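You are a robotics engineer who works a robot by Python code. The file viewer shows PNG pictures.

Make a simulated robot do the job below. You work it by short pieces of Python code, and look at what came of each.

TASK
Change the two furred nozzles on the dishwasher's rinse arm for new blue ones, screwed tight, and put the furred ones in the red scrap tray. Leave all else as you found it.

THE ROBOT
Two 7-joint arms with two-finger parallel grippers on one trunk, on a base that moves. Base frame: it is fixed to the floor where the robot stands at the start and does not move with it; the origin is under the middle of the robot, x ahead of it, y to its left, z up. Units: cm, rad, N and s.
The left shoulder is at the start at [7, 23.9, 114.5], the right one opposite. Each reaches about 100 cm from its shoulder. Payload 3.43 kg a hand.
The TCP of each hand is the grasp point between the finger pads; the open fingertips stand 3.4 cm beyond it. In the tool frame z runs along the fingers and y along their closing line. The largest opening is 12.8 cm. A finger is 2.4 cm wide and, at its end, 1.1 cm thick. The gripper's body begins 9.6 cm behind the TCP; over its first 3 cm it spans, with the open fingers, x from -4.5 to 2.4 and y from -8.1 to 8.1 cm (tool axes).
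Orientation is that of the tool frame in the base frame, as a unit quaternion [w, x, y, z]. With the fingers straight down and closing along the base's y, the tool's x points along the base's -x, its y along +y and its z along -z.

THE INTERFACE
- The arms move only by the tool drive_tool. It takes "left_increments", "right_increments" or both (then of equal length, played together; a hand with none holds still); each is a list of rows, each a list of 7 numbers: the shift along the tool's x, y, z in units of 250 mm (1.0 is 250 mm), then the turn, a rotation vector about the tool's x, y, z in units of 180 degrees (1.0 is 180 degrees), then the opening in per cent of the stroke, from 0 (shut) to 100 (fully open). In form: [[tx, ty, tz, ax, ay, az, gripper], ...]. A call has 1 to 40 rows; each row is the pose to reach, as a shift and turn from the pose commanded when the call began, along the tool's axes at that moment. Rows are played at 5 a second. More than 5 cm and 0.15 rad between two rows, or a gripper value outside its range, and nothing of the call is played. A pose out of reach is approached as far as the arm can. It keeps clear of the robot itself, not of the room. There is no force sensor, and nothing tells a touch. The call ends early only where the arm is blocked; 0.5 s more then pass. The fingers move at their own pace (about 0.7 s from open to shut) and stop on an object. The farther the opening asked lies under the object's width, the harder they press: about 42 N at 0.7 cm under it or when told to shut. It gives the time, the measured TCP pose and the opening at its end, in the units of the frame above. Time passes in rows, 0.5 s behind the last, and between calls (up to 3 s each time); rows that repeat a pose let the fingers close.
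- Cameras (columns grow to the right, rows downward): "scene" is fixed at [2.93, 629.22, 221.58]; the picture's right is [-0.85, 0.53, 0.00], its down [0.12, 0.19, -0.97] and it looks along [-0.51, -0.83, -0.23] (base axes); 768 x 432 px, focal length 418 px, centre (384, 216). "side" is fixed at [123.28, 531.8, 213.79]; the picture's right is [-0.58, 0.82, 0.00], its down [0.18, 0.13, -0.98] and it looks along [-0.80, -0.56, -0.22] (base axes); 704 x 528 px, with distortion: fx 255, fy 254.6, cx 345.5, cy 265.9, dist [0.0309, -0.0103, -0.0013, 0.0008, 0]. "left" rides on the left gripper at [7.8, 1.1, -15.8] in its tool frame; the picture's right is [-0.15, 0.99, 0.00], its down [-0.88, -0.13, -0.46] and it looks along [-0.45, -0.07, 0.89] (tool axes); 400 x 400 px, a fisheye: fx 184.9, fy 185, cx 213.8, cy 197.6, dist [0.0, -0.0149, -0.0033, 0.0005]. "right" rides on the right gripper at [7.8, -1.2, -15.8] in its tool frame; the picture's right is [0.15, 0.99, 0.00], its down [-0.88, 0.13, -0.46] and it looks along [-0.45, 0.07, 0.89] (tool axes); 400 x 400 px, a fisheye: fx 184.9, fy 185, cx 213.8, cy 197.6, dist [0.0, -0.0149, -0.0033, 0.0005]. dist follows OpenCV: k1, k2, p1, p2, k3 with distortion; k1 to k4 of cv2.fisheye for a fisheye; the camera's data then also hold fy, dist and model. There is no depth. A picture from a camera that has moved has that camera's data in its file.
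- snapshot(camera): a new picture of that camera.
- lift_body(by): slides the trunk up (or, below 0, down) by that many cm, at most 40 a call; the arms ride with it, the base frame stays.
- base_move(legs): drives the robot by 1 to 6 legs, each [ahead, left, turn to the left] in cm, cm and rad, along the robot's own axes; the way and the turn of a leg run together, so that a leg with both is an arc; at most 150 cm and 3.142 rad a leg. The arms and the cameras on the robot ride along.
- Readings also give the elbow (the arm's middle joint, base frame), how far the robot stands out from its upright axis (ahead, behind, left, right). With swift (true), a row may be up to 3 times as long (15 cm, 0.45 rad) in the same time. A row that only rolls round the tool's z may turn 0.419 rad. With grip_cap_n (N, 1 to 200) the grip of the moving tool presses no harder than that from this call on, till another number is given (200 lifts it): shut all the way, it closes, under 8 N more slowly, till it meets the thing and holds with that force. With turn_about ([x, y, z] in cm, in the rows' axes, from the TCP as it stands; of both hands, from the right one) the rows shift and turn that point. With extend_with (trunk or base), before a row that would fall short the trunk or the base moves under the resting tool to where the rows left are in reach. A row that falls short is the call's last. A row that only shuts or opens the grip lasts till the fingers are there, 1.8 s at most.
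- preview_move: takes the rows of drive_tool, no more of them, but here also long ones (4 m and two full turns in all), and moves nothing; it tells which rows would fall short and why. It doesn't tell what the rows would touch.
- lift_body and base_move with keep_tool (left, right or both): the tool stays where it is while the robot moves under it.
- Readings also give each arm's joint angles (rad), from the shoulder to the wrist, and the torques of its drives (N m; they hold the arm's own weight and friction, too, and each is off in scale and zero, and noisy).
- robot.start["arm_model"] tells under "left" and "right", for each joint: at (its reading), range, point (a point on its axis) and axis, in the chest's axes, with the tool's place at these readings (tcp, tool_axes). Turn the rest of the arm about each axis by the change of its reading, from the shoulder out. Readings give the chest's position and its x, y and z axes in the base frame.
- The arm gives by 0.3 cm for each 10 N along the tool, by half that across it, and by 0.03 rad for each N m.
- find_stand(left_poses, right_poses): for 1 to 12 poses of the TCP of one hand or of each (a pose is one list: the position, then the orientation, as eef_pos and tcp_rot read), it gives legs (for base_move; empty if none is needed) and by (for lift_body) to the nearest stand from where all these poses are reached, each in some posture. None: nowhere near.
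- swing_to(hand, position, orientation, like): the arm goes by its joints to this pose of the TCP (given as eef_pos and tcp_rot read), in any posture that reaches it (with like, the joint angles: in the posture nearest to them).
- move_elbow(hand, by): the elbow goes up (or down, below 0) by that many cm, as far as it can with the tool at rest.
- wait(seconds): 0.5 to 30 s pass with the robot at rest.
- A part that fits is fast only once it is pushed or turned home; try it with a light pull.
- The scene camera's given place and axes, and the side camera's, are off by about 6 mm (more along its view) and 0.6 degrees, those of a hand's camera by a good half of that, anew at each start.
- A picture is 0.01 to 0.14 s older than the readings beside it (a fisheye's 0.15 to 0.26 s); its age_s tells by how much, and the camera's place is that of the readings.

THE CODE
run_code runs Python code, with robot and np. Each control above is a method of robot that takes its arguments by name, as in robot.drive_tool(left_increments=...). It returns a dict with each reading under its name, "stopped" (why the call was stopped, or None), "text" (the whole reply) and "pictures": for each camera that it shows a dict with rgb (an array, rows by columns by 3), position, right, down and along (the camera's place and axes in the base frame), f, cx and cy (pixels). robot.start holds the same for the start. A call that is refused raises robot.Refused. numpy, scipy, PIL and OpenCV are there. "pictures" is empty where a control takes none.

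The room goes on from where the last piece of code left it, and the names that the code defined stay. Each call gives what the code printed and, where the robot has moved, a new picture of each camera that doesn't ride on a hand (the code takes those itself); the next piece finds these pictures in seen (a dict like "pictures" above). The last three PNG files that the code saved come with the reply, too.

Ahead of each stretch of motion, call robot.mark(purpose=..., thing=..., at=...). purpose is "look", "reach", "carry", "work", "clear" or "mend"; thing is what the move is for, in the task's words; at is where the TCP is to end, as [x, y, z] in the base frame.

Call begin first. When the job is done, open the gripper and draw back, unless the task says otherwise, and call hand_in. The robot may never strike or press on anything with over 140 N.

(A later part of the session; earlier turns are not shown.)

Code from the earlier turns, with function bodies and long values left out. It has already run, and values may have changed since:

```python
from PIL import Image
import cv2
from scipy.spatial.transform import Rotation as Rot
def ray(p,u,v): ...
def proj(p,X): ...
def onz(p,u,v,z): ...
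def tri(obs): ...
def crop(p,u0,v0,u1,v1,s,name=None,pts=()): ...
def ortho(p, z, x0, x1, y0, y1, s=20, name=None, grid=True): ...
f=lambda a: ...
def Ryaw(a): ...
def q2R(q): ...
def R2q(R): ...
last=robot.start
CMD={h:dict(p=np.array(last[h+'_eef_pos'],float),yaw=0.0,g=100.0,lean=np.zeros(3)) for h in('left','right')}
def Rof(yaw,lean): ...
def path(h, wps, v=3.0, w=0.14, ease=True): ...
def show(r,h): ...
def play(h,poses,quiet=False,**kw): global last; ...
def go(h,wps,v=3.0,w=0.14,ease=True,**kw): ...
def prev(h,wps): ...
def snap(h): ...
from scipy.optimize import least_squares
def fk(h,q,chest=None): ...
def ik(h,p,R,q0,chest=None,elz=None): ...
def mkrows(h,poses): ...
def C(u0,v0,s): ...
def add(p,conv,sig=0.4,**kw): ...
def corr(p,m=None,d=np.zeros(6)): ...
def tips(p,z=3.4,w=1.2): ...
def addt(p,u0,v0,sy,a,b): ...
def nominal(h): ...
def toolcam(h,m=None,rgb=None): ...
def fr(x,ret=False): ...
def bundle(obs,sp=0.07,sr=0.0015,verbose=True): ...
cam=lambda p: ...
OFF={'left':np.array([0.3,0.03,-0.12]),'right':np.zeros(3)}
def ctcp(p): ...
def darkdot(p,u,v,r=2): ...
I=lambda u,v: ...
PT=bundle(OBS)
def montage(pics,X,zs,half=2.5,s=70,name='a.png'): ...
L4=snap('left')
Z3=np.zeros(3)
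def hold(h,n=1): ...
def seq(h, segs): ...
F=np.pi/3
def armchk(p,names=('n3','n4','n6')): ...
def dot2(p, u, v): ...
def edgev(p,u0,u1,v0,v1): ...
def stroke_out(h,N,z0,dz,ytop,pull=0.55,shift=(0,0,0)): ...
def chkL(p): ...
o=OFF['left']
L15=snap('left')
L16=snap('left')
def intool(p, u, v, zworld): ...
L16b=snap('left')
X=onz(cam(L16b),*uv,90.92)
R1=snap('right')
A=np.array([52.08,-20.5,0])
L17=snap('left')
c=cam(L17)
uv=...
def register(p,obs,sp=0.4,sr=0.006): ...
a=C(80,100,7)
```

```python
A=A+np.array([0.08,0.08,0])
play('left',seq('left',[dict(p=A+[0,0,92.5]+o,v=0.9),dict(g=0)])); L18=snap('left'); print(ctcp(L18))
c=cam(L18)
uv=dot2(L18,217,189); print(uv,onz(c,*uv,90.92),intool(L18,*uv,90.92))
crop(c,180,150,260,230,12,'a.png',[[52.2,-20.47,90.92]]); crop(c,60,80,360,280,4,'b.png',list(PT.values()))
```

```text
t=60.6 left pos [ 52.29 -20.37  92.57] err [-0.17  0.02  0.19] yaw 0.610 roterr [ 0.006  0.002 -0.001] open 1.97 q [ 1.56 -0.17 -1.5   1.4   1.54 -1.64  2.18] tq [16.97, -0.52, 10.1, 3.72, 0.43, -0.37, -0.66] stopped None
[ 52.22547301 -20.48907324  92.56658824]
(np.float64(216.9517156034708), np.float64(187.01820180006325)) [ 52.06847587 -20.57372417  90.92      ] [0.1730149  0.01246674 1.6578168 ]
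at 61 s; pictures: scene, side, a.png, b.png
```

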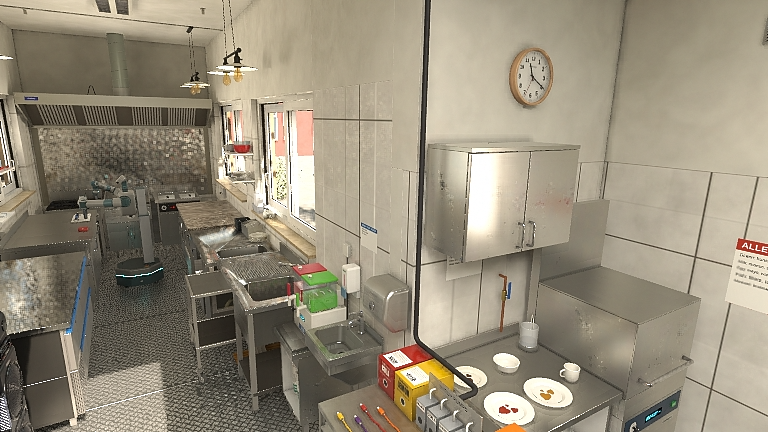

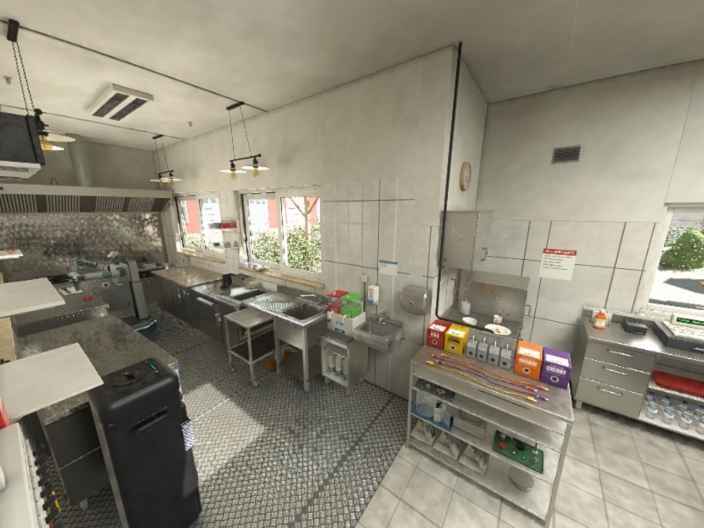

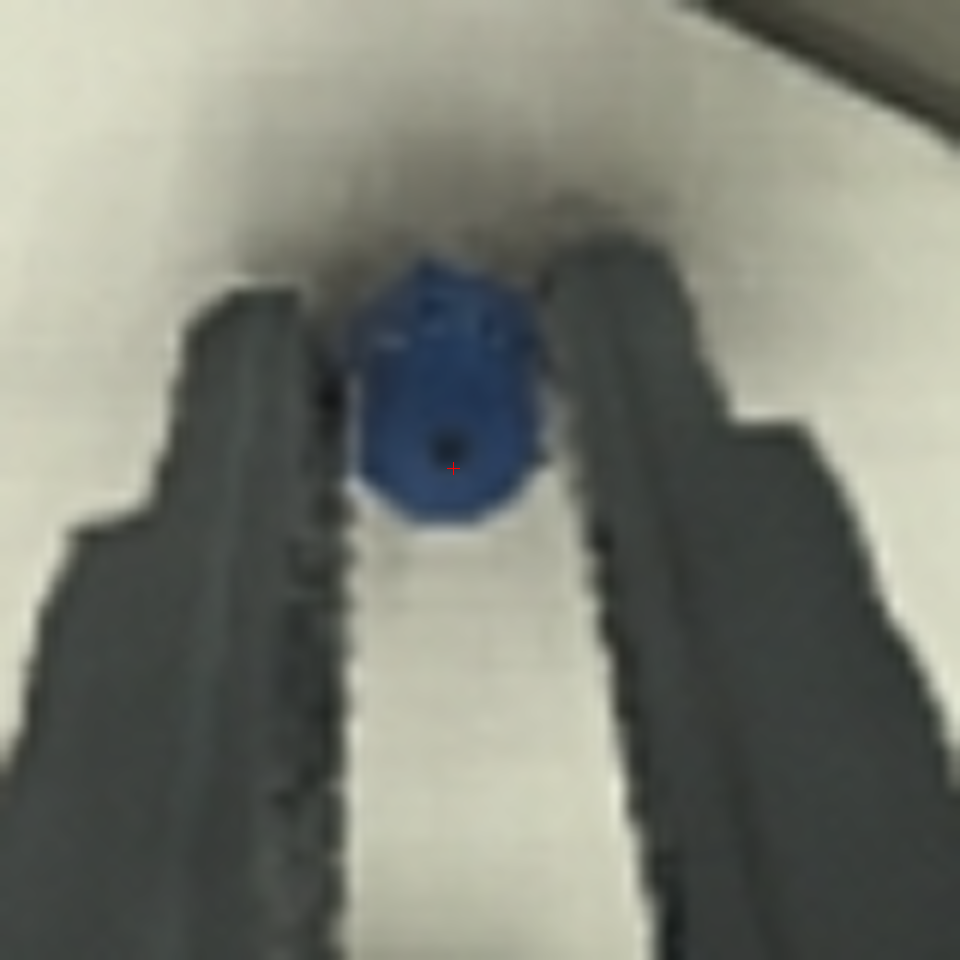

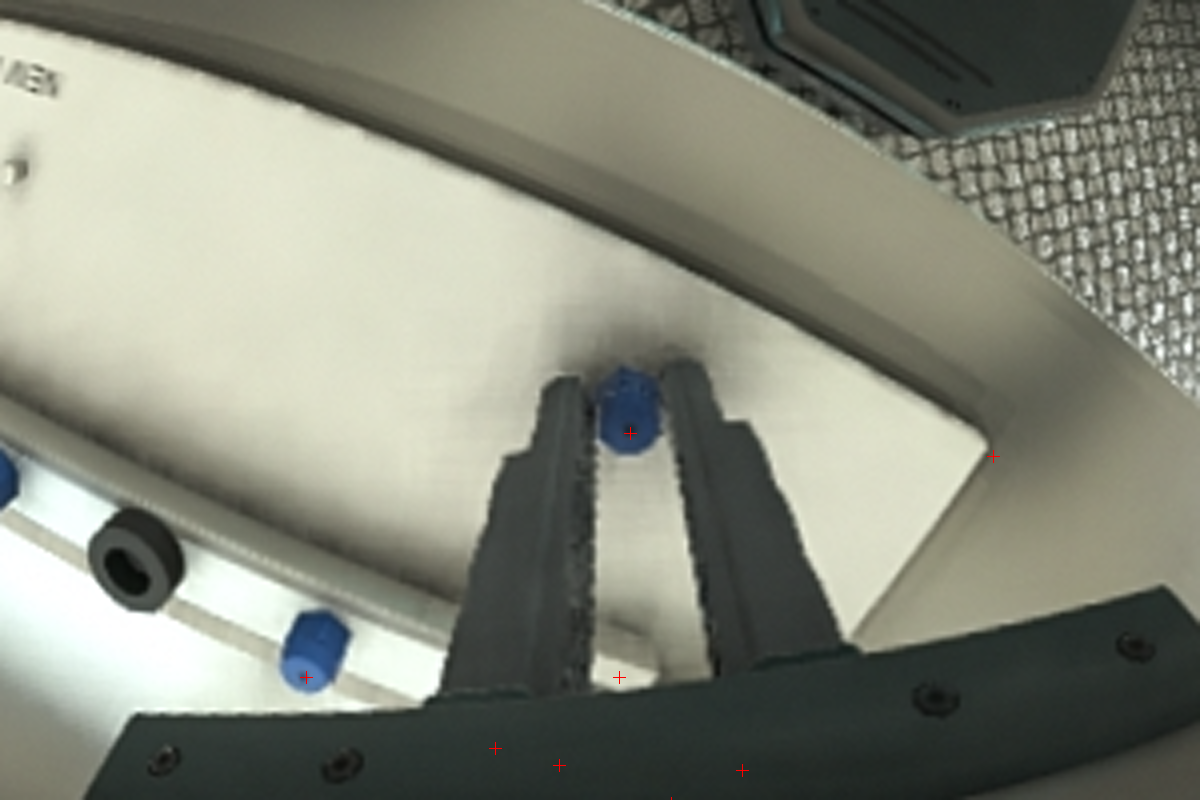

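```python
def path(h,wps,v=3.0,w=0.14,ease=True):
    c=CMD[h]; S=[np.r_[c['p'],c['yaw'],c['g'],c['lean']]]; T=[0.]
    for wp in wps:
        s=S[-1].copy()
        if 'p' in wp: s[:3]=wp['p']
        if 'yaw' in wp: s[3]=wp['yaw']
        if 'g' in wp: s[4]=wp['g']
        if 'lean' in wp: s[5:]=wp['lean']
        d=s-S[-1]
        T.append(T[-1]+max(np.linalg.norm(d[:3])/wp.get('v',v),(abs(d[3])+np.linalg.norm(d[5:]))/wp.get('w',w),wp.get('n',1e-3))); S.append(s)
    S=np.array(S); tot=T[-1]
    if ease and tot>2:
        tail=[.6,.3,.1,.02] if wps[-1].get('soft') else [.5]
        n=max(int(np.ceil(tot-.5-sum(tail))),0); ww=np.array([.5]+[1]*n+tail); ts=np.cumsum(ww)/ww.sum()*tot
    else:
        n=max(1,int(np.ceil(tot))); ts=np.arange(1,n+1)/n*tot
    out=[]
    for t in ts:
        s=np.array([np.interp(t,T,S[:,k]) for k in range(8)]); out.append((s[:3],s[3],s[4],s[5:]))
    return out
ECC=np.array([0.15,0,0])
ST=np.array([62.3,-19.93,0])
robot.mark(purpose='carry',thing='new blue nozzle to the bare stub',at=[62.3,-19.8,95.0])
P1=ST-Ryaw(1.62)@ECC+o+[0.03,0,96.5]
play('left',seq('left',[[dict(p=A+[0.3,0,95.5]+o,yaw=0.75,v=1.6),dict(p=np.array([56,-20.3,97.3])+o,yaw=1.05,v=2.2),dict(p=P1+[-0.8,0,0.6],yaw=1.55,v=2.0),dict(p=P1,yaw=1.62,v=0.8,soft=1)],'hold'])); L19=snap('left'); print(ctcp(L19))
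def stubtool(p,a='n4',b='n6',frac=0.5):
    c=cam(p); T={}
    for n in(a,b):
        uv=dot2(p,*proj(c,PT[n])); T[n]=intool(p,*uv,92.85); print(n,np.round(uv,2),proj(c,PT[n]).round(2),onz(c,*uv,92.85).round(2),T[n].round(2))
    d=T[b]-T[a]; print('span',np.linalg.norm(d).round(2),'stub',(T[a]+d*frac).round(2),'by a',(T[a]+d/np.linalg.norm(d)*5.97).round(2))
stubtool(L19); print(dot2(L19,217,187))
crop(cam(L19),180,110,260,245,9,'a.png',[[62.29,-19.93,z] for z in(90.75,91.8)])
```

```text
t=63.6 left pos [ 62.49 -19.55  96.42] err [-0.13  0.2   0.04] yaw 1.620 roterr [ 0.001  0.001 -0.001] open 1.97 q [ 1.63 -0.23 -1.48  1.    1.58 -1.67  2.86] tq [18.8, 0.41, 8.67, 2.75, 0.45, -0.35, -0.86] stopped None
[ 62.41703632 -19.83252141  96.68097111]
n4 [210.36 123.69] [211.83 124.74] [ 62.44 -26.03  92.85] [6.18 0.28 3.85]
n6 [221.59 223.87] [222.22 224.28] [ 62.35 -14.01  92.85] [-5.86 -0.22  3.87]
span 12.05 stub [0.16 0.03 3.86] by a [0.22 0.03 3.86]
(np.float64(216.94445107132196), np.float64(186.9899940500036))
at 64 s; pictures: scene, side, a.png
```

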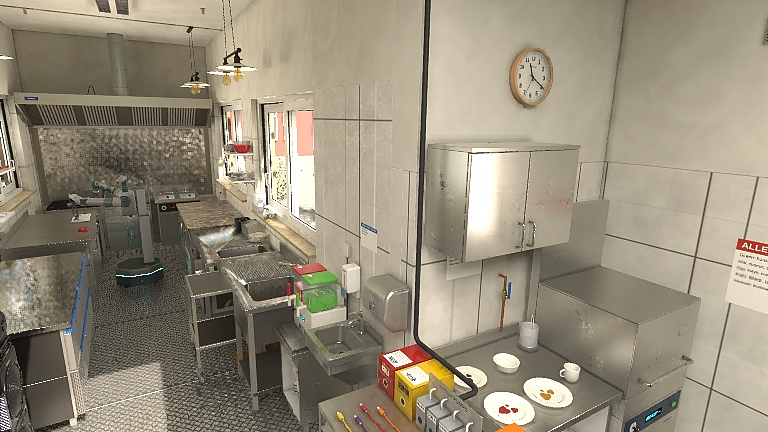

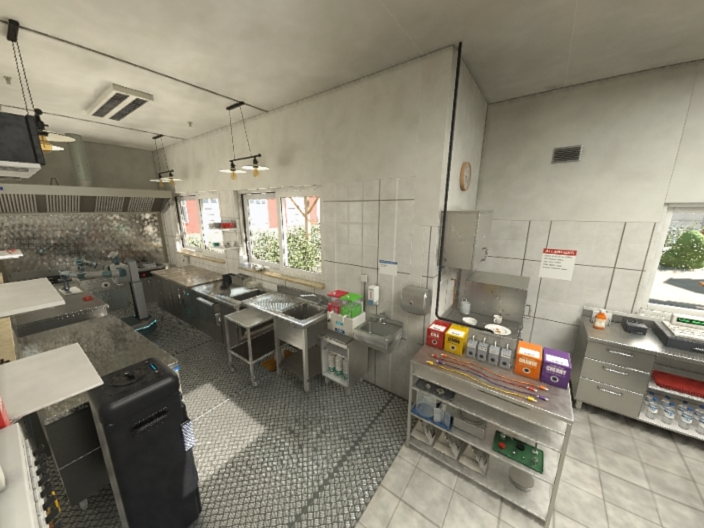

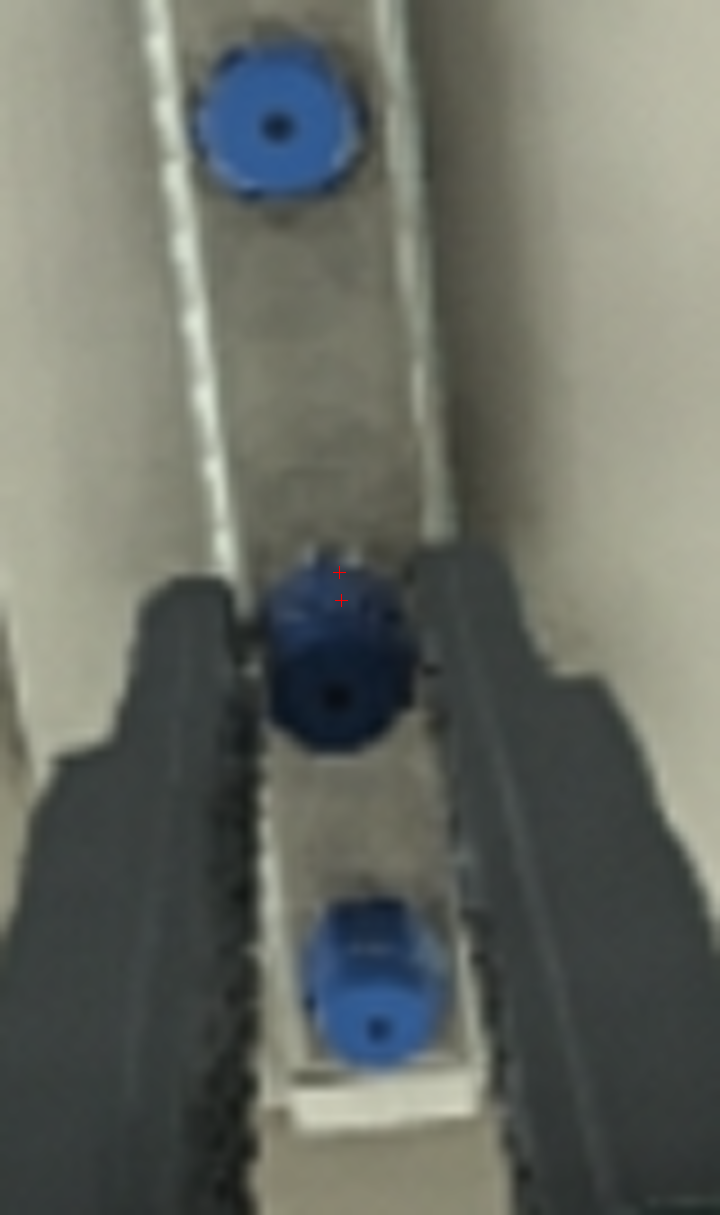

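```python
P2=P1+[-0.02,-0.04,0]; P2[2]=94.8+o[2]
play('left',seq('left',[[dict(p=P2,v=0.4,soft=1)],'hold'])); L20=snap('left'); print(ctcp(L20))
stubtool(L20); print(dot2(L20,217,187))
crop(cam(L20),180,110,260,255,9,'a.png',[[62.29,-19.93,z] for z in(90.75,91.8)])
```

```text
t=65.4 left pos [ 62.25 -19.71  95.02] err [-0.35  0.08  0.34] yaw 1.620 roterr [-0.003 -0.     0.002] open 1.97 q [ 1.61 -0.22 -1.48  1.01  1.56 -1.65  2.86] tq [16.61, -0.14, 6.42, 2.93, 0.57, -0.68, -0.67] stopped None
[ 62.28169803 -19.77419159  95.07933926]
n4 [210.17 126.6 ] [210.07 125.66] [ 62.3  -25.81  92.85] [6.03 0.26 2.25]
n6 [221.84 232.12] [221.71 231.86] [ 62.26 -13.89  92.85] [-5.87 -0.26  2.21]
span 11.92 stub [ 0.08 -0.    2.23] by a [ 0.07 -0.    2.23]
(np.float64(216.94208694249392), np.float64(186.9725062660873))
at 65 s; pictures: scene, side, a.png
```

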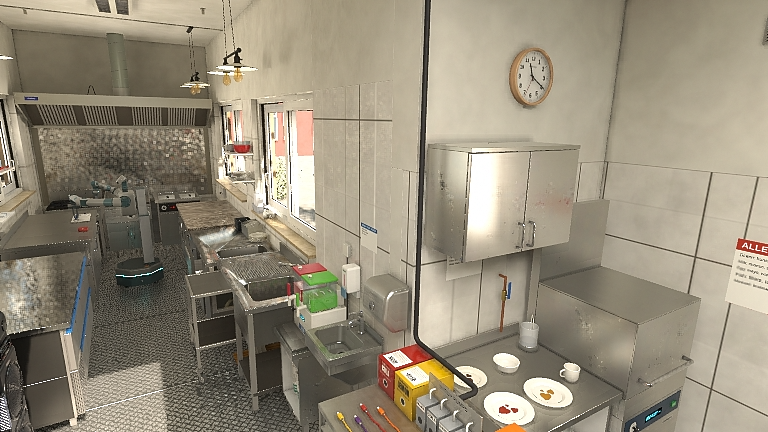

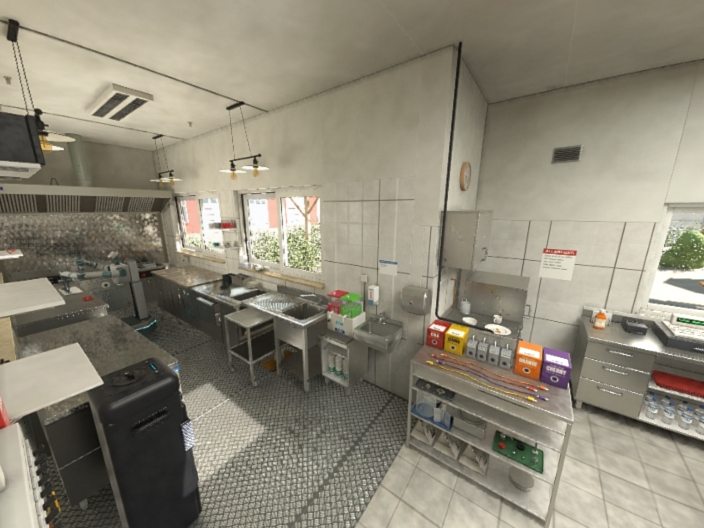

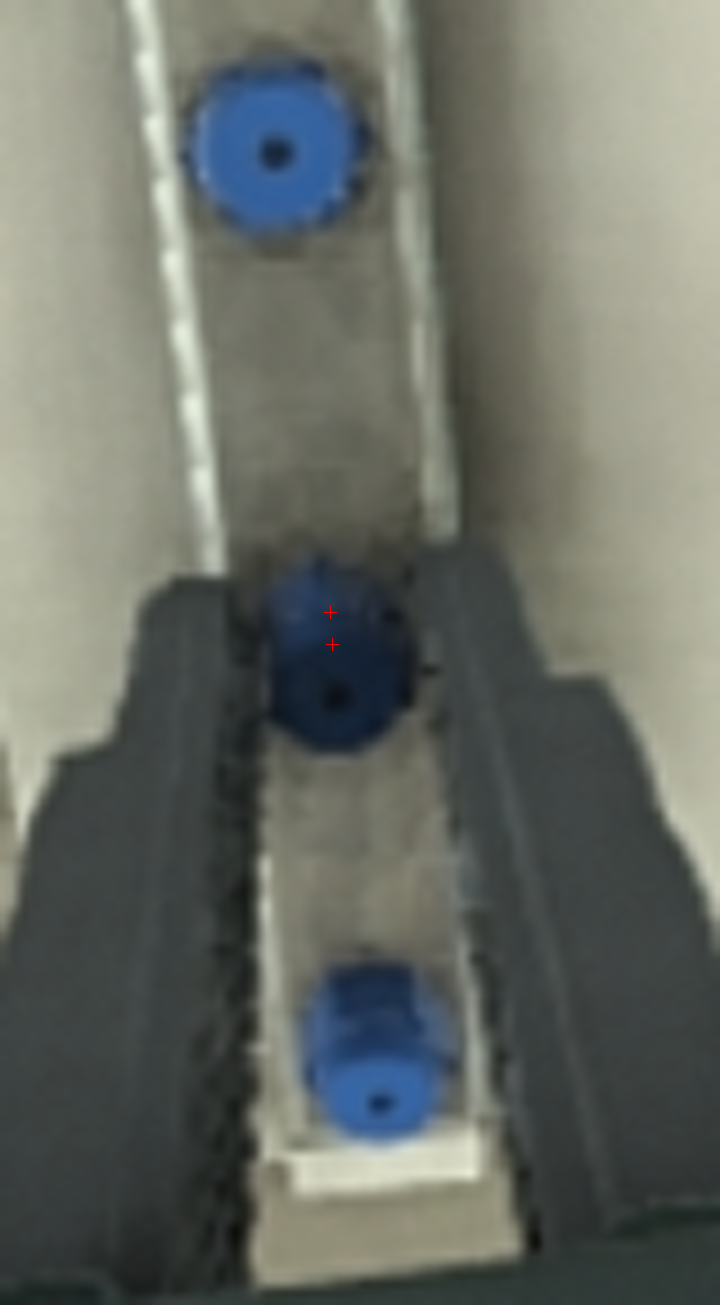

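```python
robot.mark(purpose='work',thing='new blue nozzle (left one): screw in',at=[62.3,-19.9,94.5])
ECC=np.array([0.1,0,0])
AX=P2+Ryaw(1.62)@ECC
def about(ps,ax,ecc): return [(np.r_[(ax-Ryaw(y)@ecc)[:2],p[2]],y,g,l) for p,y,g,l in ps]
ps=about(seq('left',[[dict(p=P2+[0,0,-0.02],yaw=0.8,w=0.22),dict(p=P2+[0,0,-0.12],yaw=-4.12,w=0.36,soft=1)]]),AX,ECC)
play('left',ps); L21=snap('left'); print(ctcp(L21))
c=cam(L21); print(dot2(L21,217,187),dot2(L21,*proj(c,PT['n4'])),proj(c,PT['n4']),dot2(L4,244,133.5))
crop(cam(L21),160,110,280,240,9,'a.png',list(PT.values()))
```

```text
t=70.0 left pos [ 62.37 -19.72  94.88] err [-0.18  0.09  0.32] yaw -4.120 roterr [-0.004  0.002  0.006] open 1.97 q [ 1.59 -0.22 -1.48  1.01  1.54 -1.65 -2.88] tq [16.99, 1.48, 7.17, 2.31, -0.11, 0.05, -0.89] stopped None
[ 62.39153771 -19.71335351  95.02556941]
(np.float64(216.87649780511856), np.float64(187.0046846177429)) (np.float64(245.25996723771095), np.float64(133.1164106875658)) [246.70557941 132.15462254] (np.float64(243.92800429463387), np.float64(133.50468626618385))
at 70 s; pictures: scene, side, a.png
```

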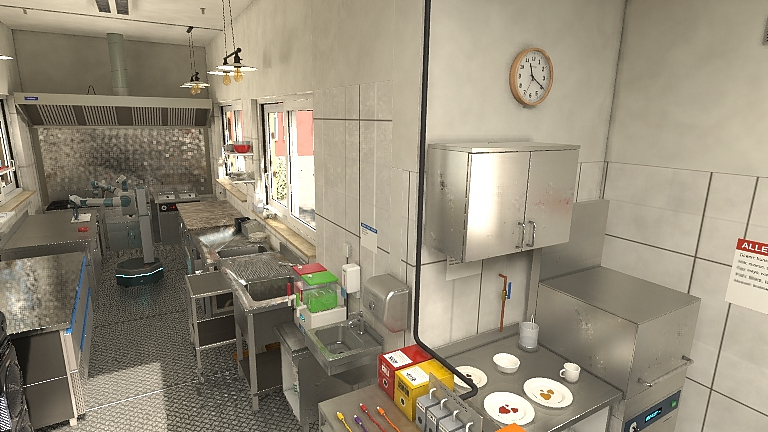

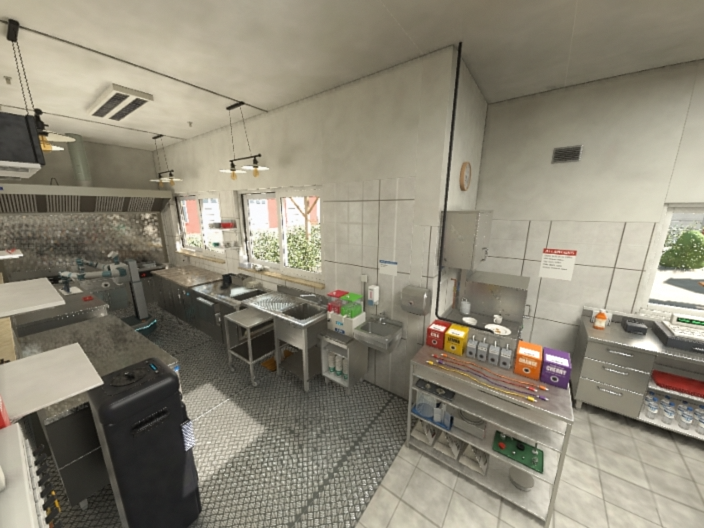

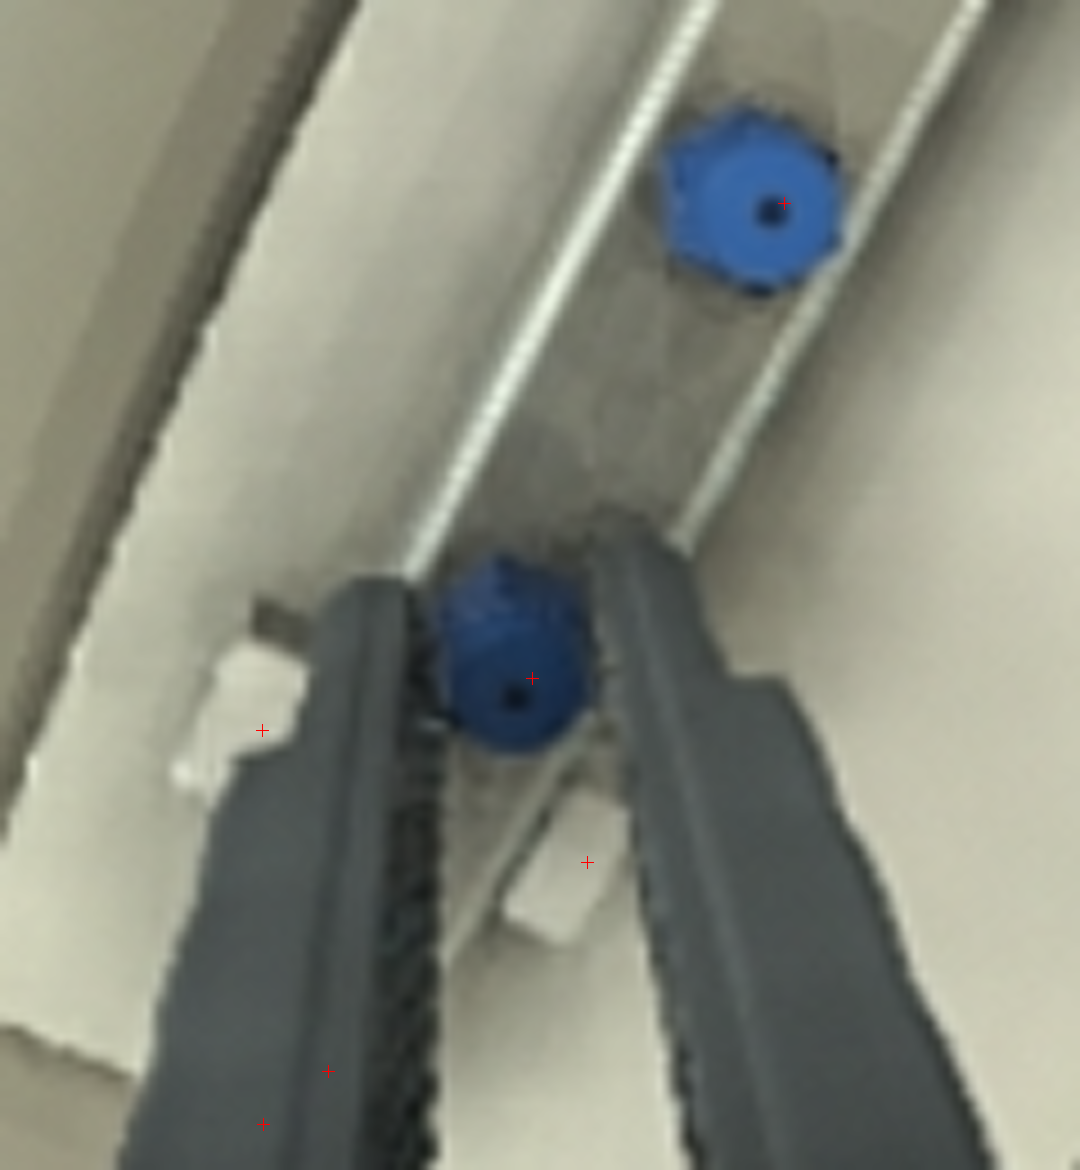

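```python
ARM={'n3':np.array([0,-13.04,0.]),'n4':np.array([0,-5.97,0.]),'n6':np.array([0,5.97,0.])}
ARM['n3'][1]=-19.0
def height(p,guess,target=(217,187),ty=0.0):
    c=cam(p); uv={n:np.array(dot2(p,*g)) for n,g in guess.items()}; t=np.array(dot2(p,*target))
    def W(x,v): return np.array([62.29,-19.93,92.85])+x[:3]+Rot.from_euler('z',x[3]).apply(v)
    def fr(x): return np.r_[np.ravel([proj(c,W(x,ARM[n]))-u for n,u in uv.items()])/.15,(proj(c,W(x,[0,ty,x[4]]))-t)/.15,x[2]/.3]
    s=least_squares(fr,np.zeros(5)); print('arm shift',s.x[:4].round(3),'height',s.x[4].round(3),'res',(s.fun*.15).round(2)); return s.x
def guesses(p,names): c=cam(p); return {n:proj(c,PT[n]) for n in names}
height(L20,guesses(L20,['n3','n4','n6'])); height(L20,guesses(L20,['n3','n4'])); g=guesses(L21,['n3','n4']); print(g); height(L21,g)
crop(cam(L21),230,0,340,150,7,'a.png',list(PT.values()))
```

```text
arm shift [-0.005  0.148 -0.182  0.004] height 0.362 res [-0.03 -0.37  0.04  0.48 -0.   -0.4  -0.03  0.   -0.09]
arm shift [-0.008  0.114 -0.317  0.004] height 0.571 res [-0.01 -0.02  0.02  0.01 -0.02  0.   -0.16]
{'n3': array([300.03731525,  31.23155175]), 'n4': array([246.70557941, 132.15462254])}
arm shift [ 0.117  0.162 -0.21  -0.007] height 0.443 res [ 0.11 -0.03 -0.26  0.01  0.18 -0.01 -0.1 ]
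at 70 s; pictures: a.png
```

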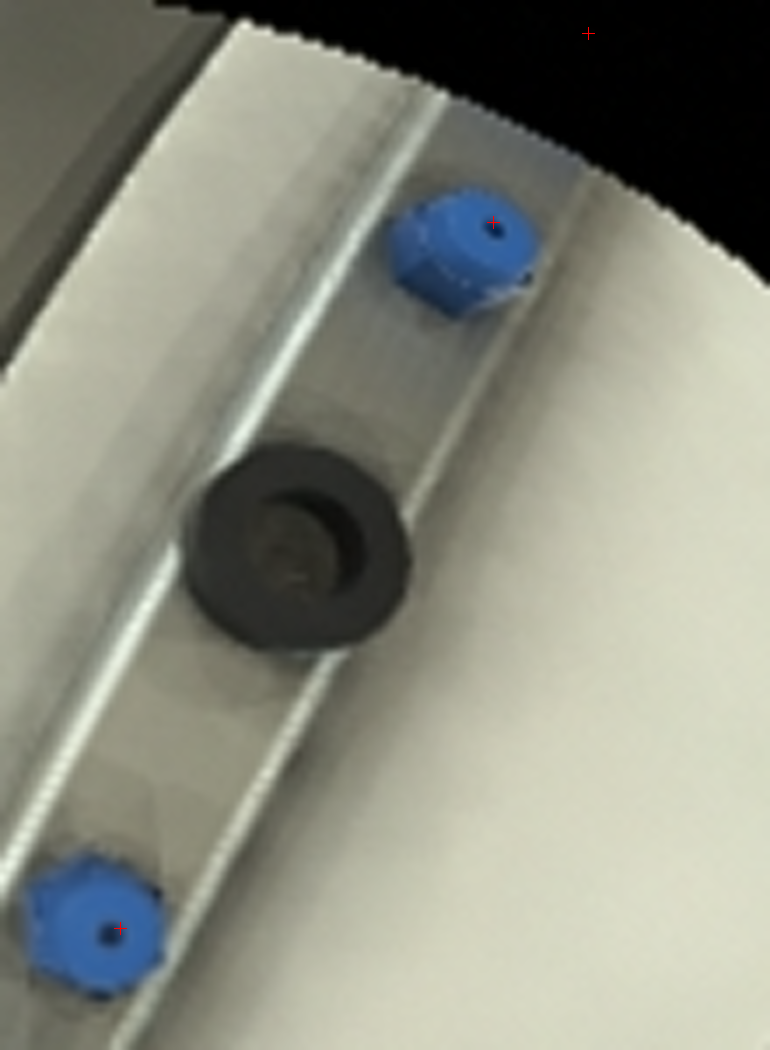

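```python
ARM['n4'][1]=-6.0; ARM['n6'][1]=6.0
def Pz(ax,z,h='left'): return np.r_[ax[:2],z+OFF[h][2]]
AX[1]+=0.02
ps=seq('left',[dict(g=24),dict(p=Pz(AX,94.72),yaw=-4.12+5*F,w=0.4),dict(g=0),[dict(p=Pz(AX,94.56),yaw=-4.12,w=0.38,soft=1)]])
print(len(ps)); play('left',ps); L22=snap('left'); print(ctcp(L22))
for p in(L21,L22): height(p,guesses(p,['n3','n4']))
Image.fromarray(np.hstack([crop(p,190,115,265,225,9) for p in(L21,L22)])).save('a.png')
```

```text
35
t=78.2 left pos [ 62.5  -19.86  94.57] err [-0.11  0.01  0.13] yaw -4.120 roterr [ 0.002 -0.001 -0.003] open 1.97 q [ 1.59 -0.23 -1.48  1.01  1.54 -1.65 -2.89] tq [17.1, 0.43, 7.86, 4.86, 0.61, -0.1, -0.77] stopped None
[ 62.36577139 -19.87908402  94.60851209]
arm shift [ 0.111  0.187 -0.181 -0.006] height 0.359 res [ 0.07 -0.02 -0.16  0.01  0.12 -0.01 -0.09]
arm shift [ 0.06   0.083 -0.31  -0.01 ] height 0.256 res [ 0.07 -0.02 -0.16  0.01  0.11 -0.01 -0.16]
at 78 s; pictures: scene, side, a.png
```

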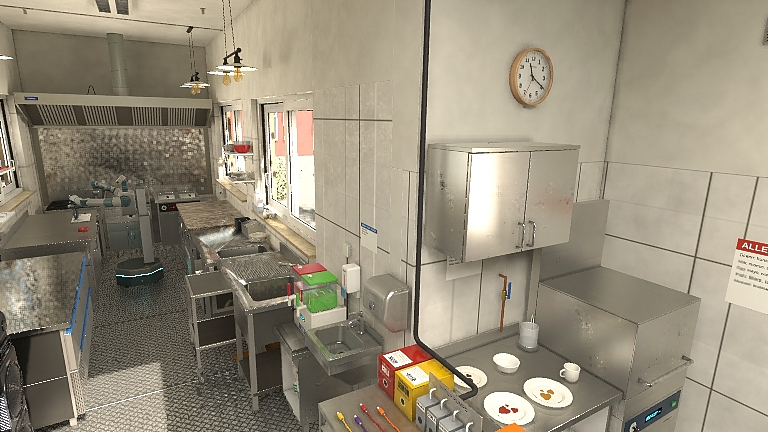

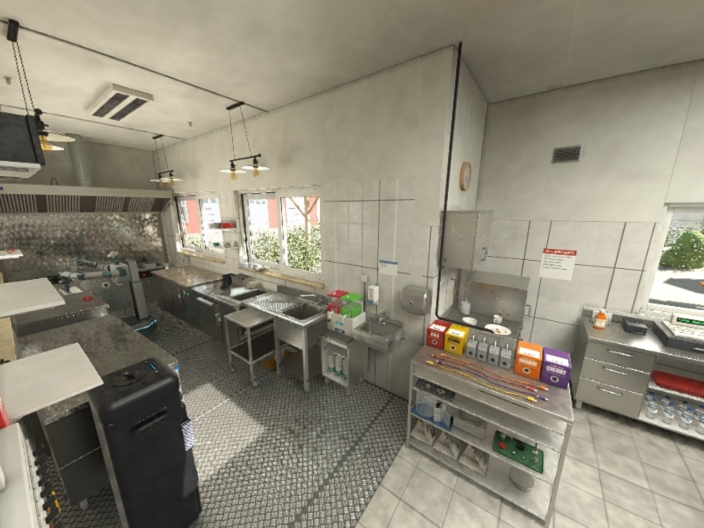

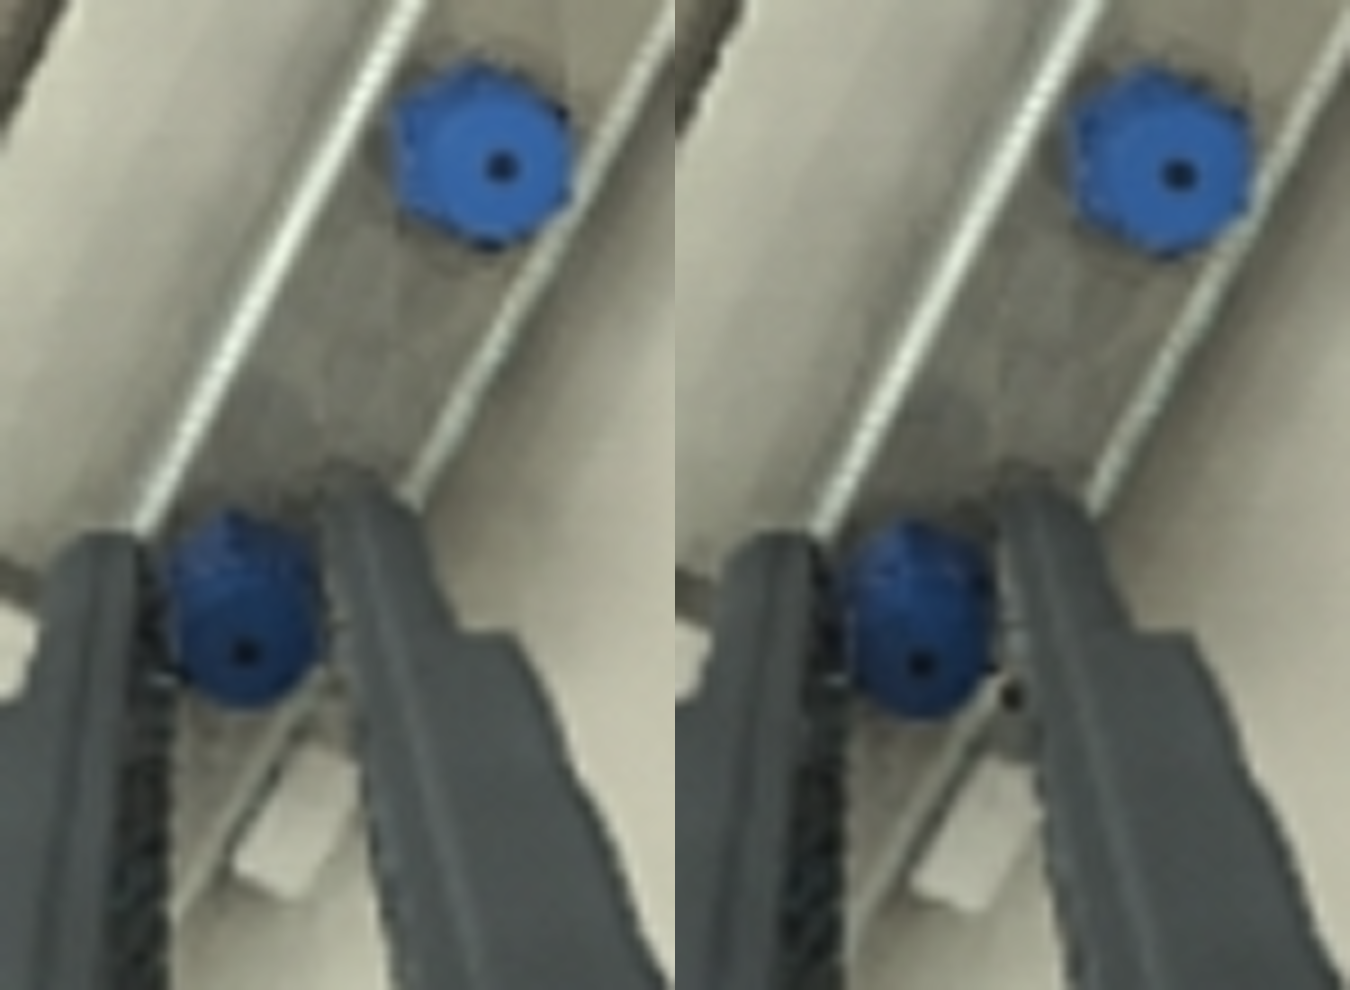

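```python
def tq7(h): return last[h+'_joint torques'][6]
def yawerr(h):
    return Rot.from_matrix(q2R(last[h+'_tcp_rot'])@Rof(CMD[h]['yaw'],Z3).T).as_rotvec()[2]
def screw_parts(h,ax,z0,z1,y0,y1,n,t0,lim=0.3,w=0.33):
    for k in range(1,n+1):
        play(h,path(h,[dict(p=Pz(ax,z0+(z1-z0)*k/n,h),yaw=y0+(y1-y0)*k/n,w=w)]))
        if abs(tq7(h)-t0)>lim or last['stopped']: print('torque rose'); return True
    return False
play('left',seq('left',[dict(g=24),dict(p=Pz(AX,94.62),yaw=-4.12+5*F,w=0.4),dict(g=0)]))
screw_parts('left',AX,94.62,94.48,-4.12+5*F,-4.12,3,-0.77,w=0.38); L23=snap('left')
height(L23,guesses(L23,['n3','n4']))
Image.fromarray(np.hstack([crop(p,190,115,265,225,9) for p in(L22,L23)])).save('a.png')
```

```text
t=82.5 left pos [ 62.45 -19.83  94.56] err [-0.16  0.04  0.06] yaw 1.116 roterr [0.003 0.002 0.006] open 1.97 q [ 1.61 -0.23 -1.5   1.01  1.57 -1.64  2.36] tq [17.75, -1.18, 9.23, 3.5, 0.48, 0.02, -0.97] stopped None
t=84.3 left pos [ 62.45 -19.86  94.53] err [-0.16  0.01  0.08] yaw -0.629 roterr [ 0.001 -0.003  0.003] open 1.97 q [ 1.6  -0.22 -1.48  1.02  1.54 -1.65  0.62] tq [18.83, 0.9, 9.05, 2.73, 0.54, -0.7, -0.87] stopped None
t=86.1 left pos [ 62.46 -19.74  94.52] err [-0.15  0.13  0.11] yaw -2.375 roterr [-0.001  0.004  0.002] open 1.97 q [ 1.59 -0.23 -1.48  1.01  1.55 -1.65 -1.14] tq [17.57, 0.51, 7.59, 1.9, -0.09, -0.22, -0.83] stopped None
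t=87.9 left pos [ 62.46 -19.7   94.48] err [-0.15  0.17  0.12] yaw -4.120 roterr [0.002 0.004 0.   ] open 1.97 q [ 1.62 -0.22 -1.52  1.01  1.58 -1.63 -2.88] tq [17.73, -0.46, 8.83, 4.8, 0.74, -0.36, -0.88] stopped None
arm shift [-0.662  0.321 -1.977  0.103] height 0.575 res [ 2.08 -0.55 -5.58  0.49  3.97 -0.41 -0.99]
at 88 s; pictures: scene, side, a.png
```

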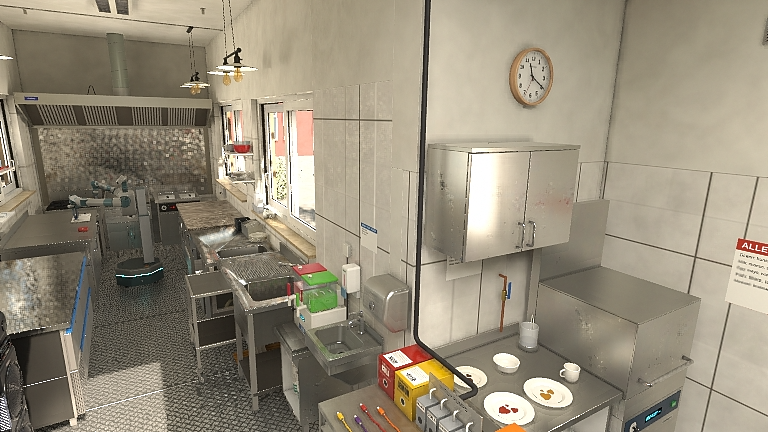

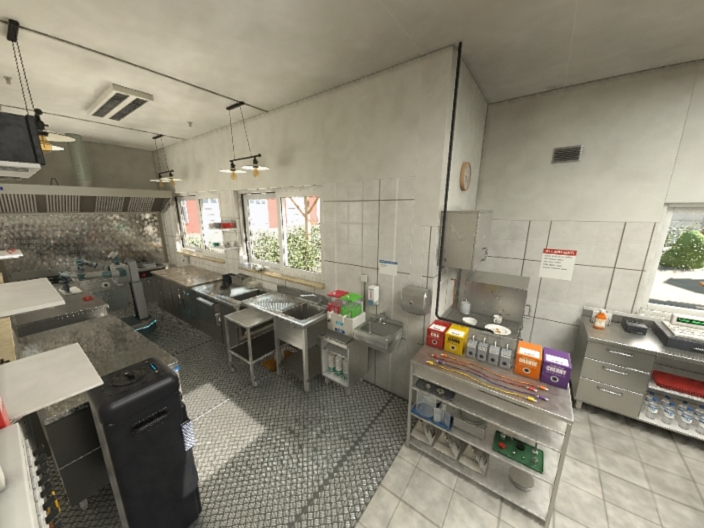

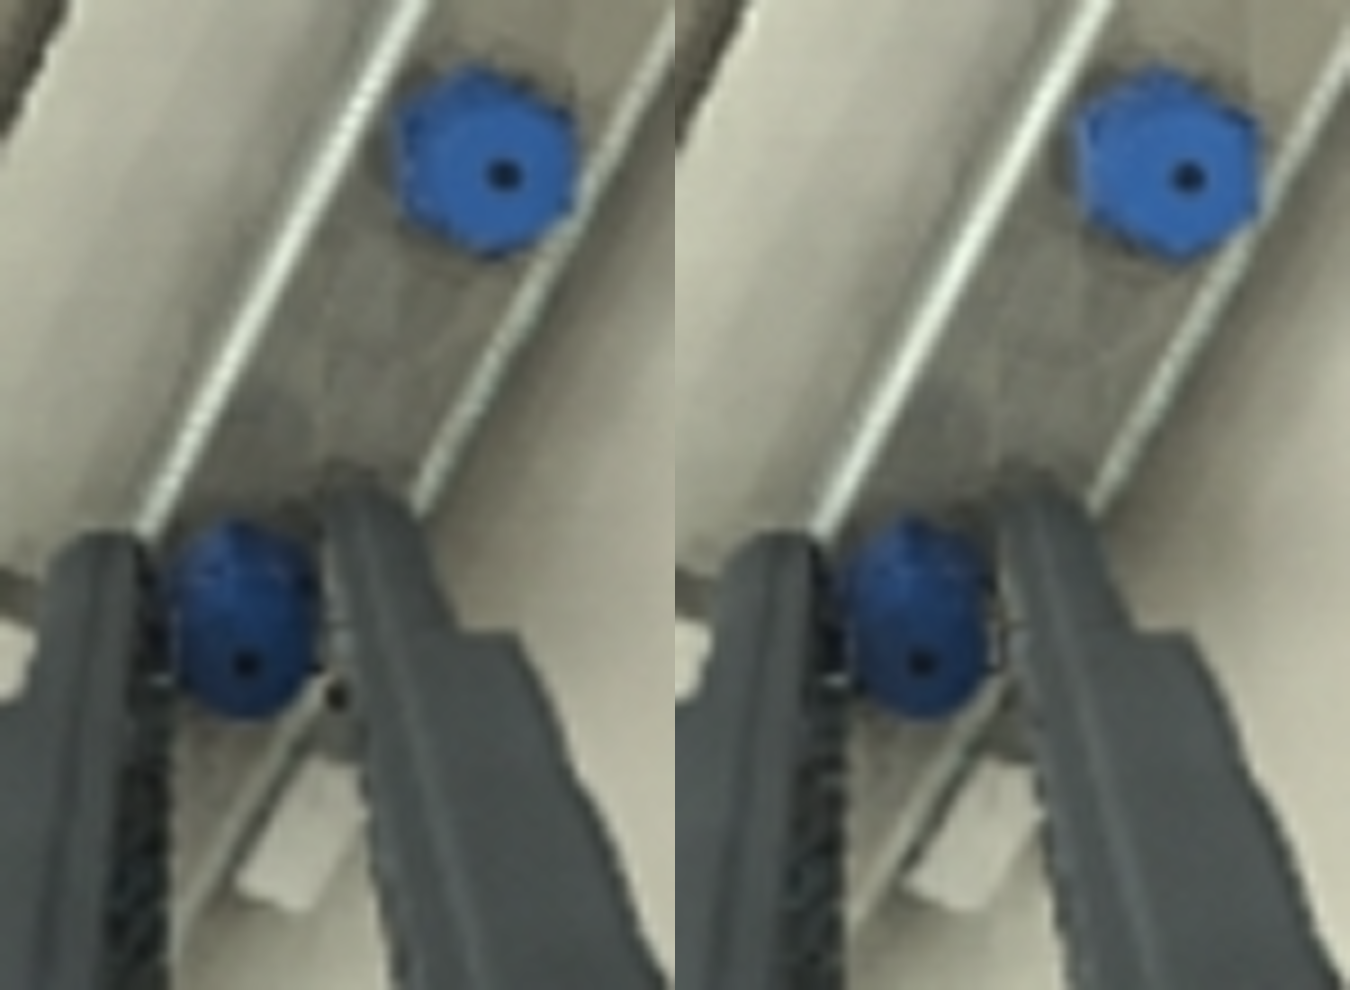

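```python
def dot2(p,u,v,r=3):
    b=p['rgb'][...,2].astype(np.float32); d=cv2.GaussianBlur(b,(0,0),0.7)-cv2.GaussianBlur(b,(0,0),1.6)
    blue=cv2.GaussianBlur(b-p['rgb'][...,0].astype(np.float32),(0,0),2.0)
    sc=d*np.clip(blue/ max(blue[max(int(v)-6,0):int(v)+7,max(int(u)-6,0):int(u)+7].max(),1),0,1)**3
    u0,v0=int(round(u)),int(round(v)); w=sc[v0-r:v0+r+1,u0-r:u0+r+1]; j,i=np.unravel_index(w.argmin(),w.shape); u0+=i-r; v0+=j-r
    fx=(d[v0,u0-1]-d[v0,u0+1])/(2*(d[v0,u0-1]-2*d[v0,u0]+d[v0,u0+1])); fy=(d[v0-1,u0]-d[v0+1,u0])/(2*(d[v0-1,u0]-2*d[v0,u0]+d[v0+1,u0]))
    return float(u0+fx),float(v0+fy)
for p in(L21,L22,L23): g=guesses(p,['n3','n4']); g['n3']+=[1,1]; print(dot2(p,*g['n3'],5)); height(p,dict(n3=dot2(p,*g['n3'],5),n4=g['n4']))
play('left',seq('left',[dict(g=24),dict(p=Pz(AX,94.52),yaw=-4.12+5*F,w=0.4),dict(g=0)])); L24=snap('left')
hit=screw_parts('left',AX,94.52,94.4,-4.12+5*F,-4.12,7,-0.82,w=0.3); L25=snap('left')
Image.fromarray(np.hstack([crop(p,180,115,265,245,8) for p in(L24,L25)])).save('a.png'); crop(cam(L25),0,0,400,400,3,'b.png',list(PT.values()))
```

```text
(300.0095749460161, 32.308543652296066)
arm shift [ 0.111  0.187 -0.181 -0.006] height 0.359 res [ 0.07 -0.02 -0.16  0.01  0.12 -0.01 -0.09]
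(300.97195245325565, 31.10758602619171)
arm shift [ 0.06   0.083 -0.31  -0.01 ] height 0.256 res [ 0.07 -0.02 -0.16  0.01  0.11 -0.01 -0.16]
(303.13674990832806, 32.11307826638222)
arm shift [-0.005 -0.014 -0.151 -0.018] height 0.156 res [ 0.09 -0.02 -0.21  0.01  0.15 -0.01 -0.08]
t=92.3 left pos [ 62.51 -19.78  94.33] err [-0.1   0.09 -0.07] yaw 1.116 roterr [0.004 0.    0.006] open 1.97 q [ 1.59 -0.23 -1.48  1.01  1.54 -1.65  2.36] tq [18.21, -0.19, 8.62, 4.47, 0.46, -0.3, -0.91] stopped None
t=93.7 left pos [ 62.5  -19.76  94.32] err [-0.11  0.11 -0.06] yaw 0.368 roterr [0.002 0.    0.002] open 1.97 q [ 1.6  -0.23 -1.49  1.01  1.55 -1.64  1.61] tq [19.81, 0.3, 8.85, 2.59, 0.16, 0.21, -0.81] stopped None
t=95.1 left pos [ 62.49 -19.76  94.3 ] err [-0.12  0.11 -0.07] yaw -0.380 roterr [ 0.002 -0.     0.002] open 1.97 q [ 1.61 -0.23 -1.5   1.01  1.57 -1.64  0.86] tq [18.98, -0.7, 8.33, 3.85, 0.33, 0.23, -0.71] stopped None
t=96.5 left pos [ 62.51 -19.75  94.29] err [-0.1   0.12 -0.06] yaw -1.128 roterr [-0.002 -0.003 -0.004] open 1.97 q [ 1.6  -0.23 -1.5   1.01  1.56 -1.64  0.11] tq [17.4, 0.36, 8.03, 4.18, 0.34, 0.43, -0.82] stopped None
t=97.8 left pos [ 62.62 -19.98  94.4 ] err [ 0.01 -0.11  0.07] yaw -1.876 roterr [-0.    -0.003 -0.001] open 1.83 q [ 1.61 -0.22 -1.51  1.01  1.57 -1.63 -0.64] tq [16.71, 1.11, 7.75, 4.41, 0.47, -0.54, -0.79] stopped None
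t=99.2 left pos [ 62.59 -19.96  94.39] err [-0.02 -0.09  0.08] yaw -2.624 roterr [-0.002 -0.001  0.004] open 1.98 q [ 1.6  -0.22 -1.48  1.02  1.55 -1.65 -1.38] tq [18.09, -0.07, 7.76, 3.39, 0.63, -1.12, -0.9] stopped None
t=100.5 left pos [ 62.6  -19.93  94.37] err [-0.01 -0.06  0.07] yaw -3.372 roterr [0.002 0.004 0.012] open 1.89 q [ 1.6  -0.23 -1.49  1.    1.55 -1.65 -2.12] tq [18.2, -0.58, 8.2, 5.03, 0.6, 0.12, -1.18] stopped None
torque rose
at 101 s; pictures: scene, side, a.png, b.png
```

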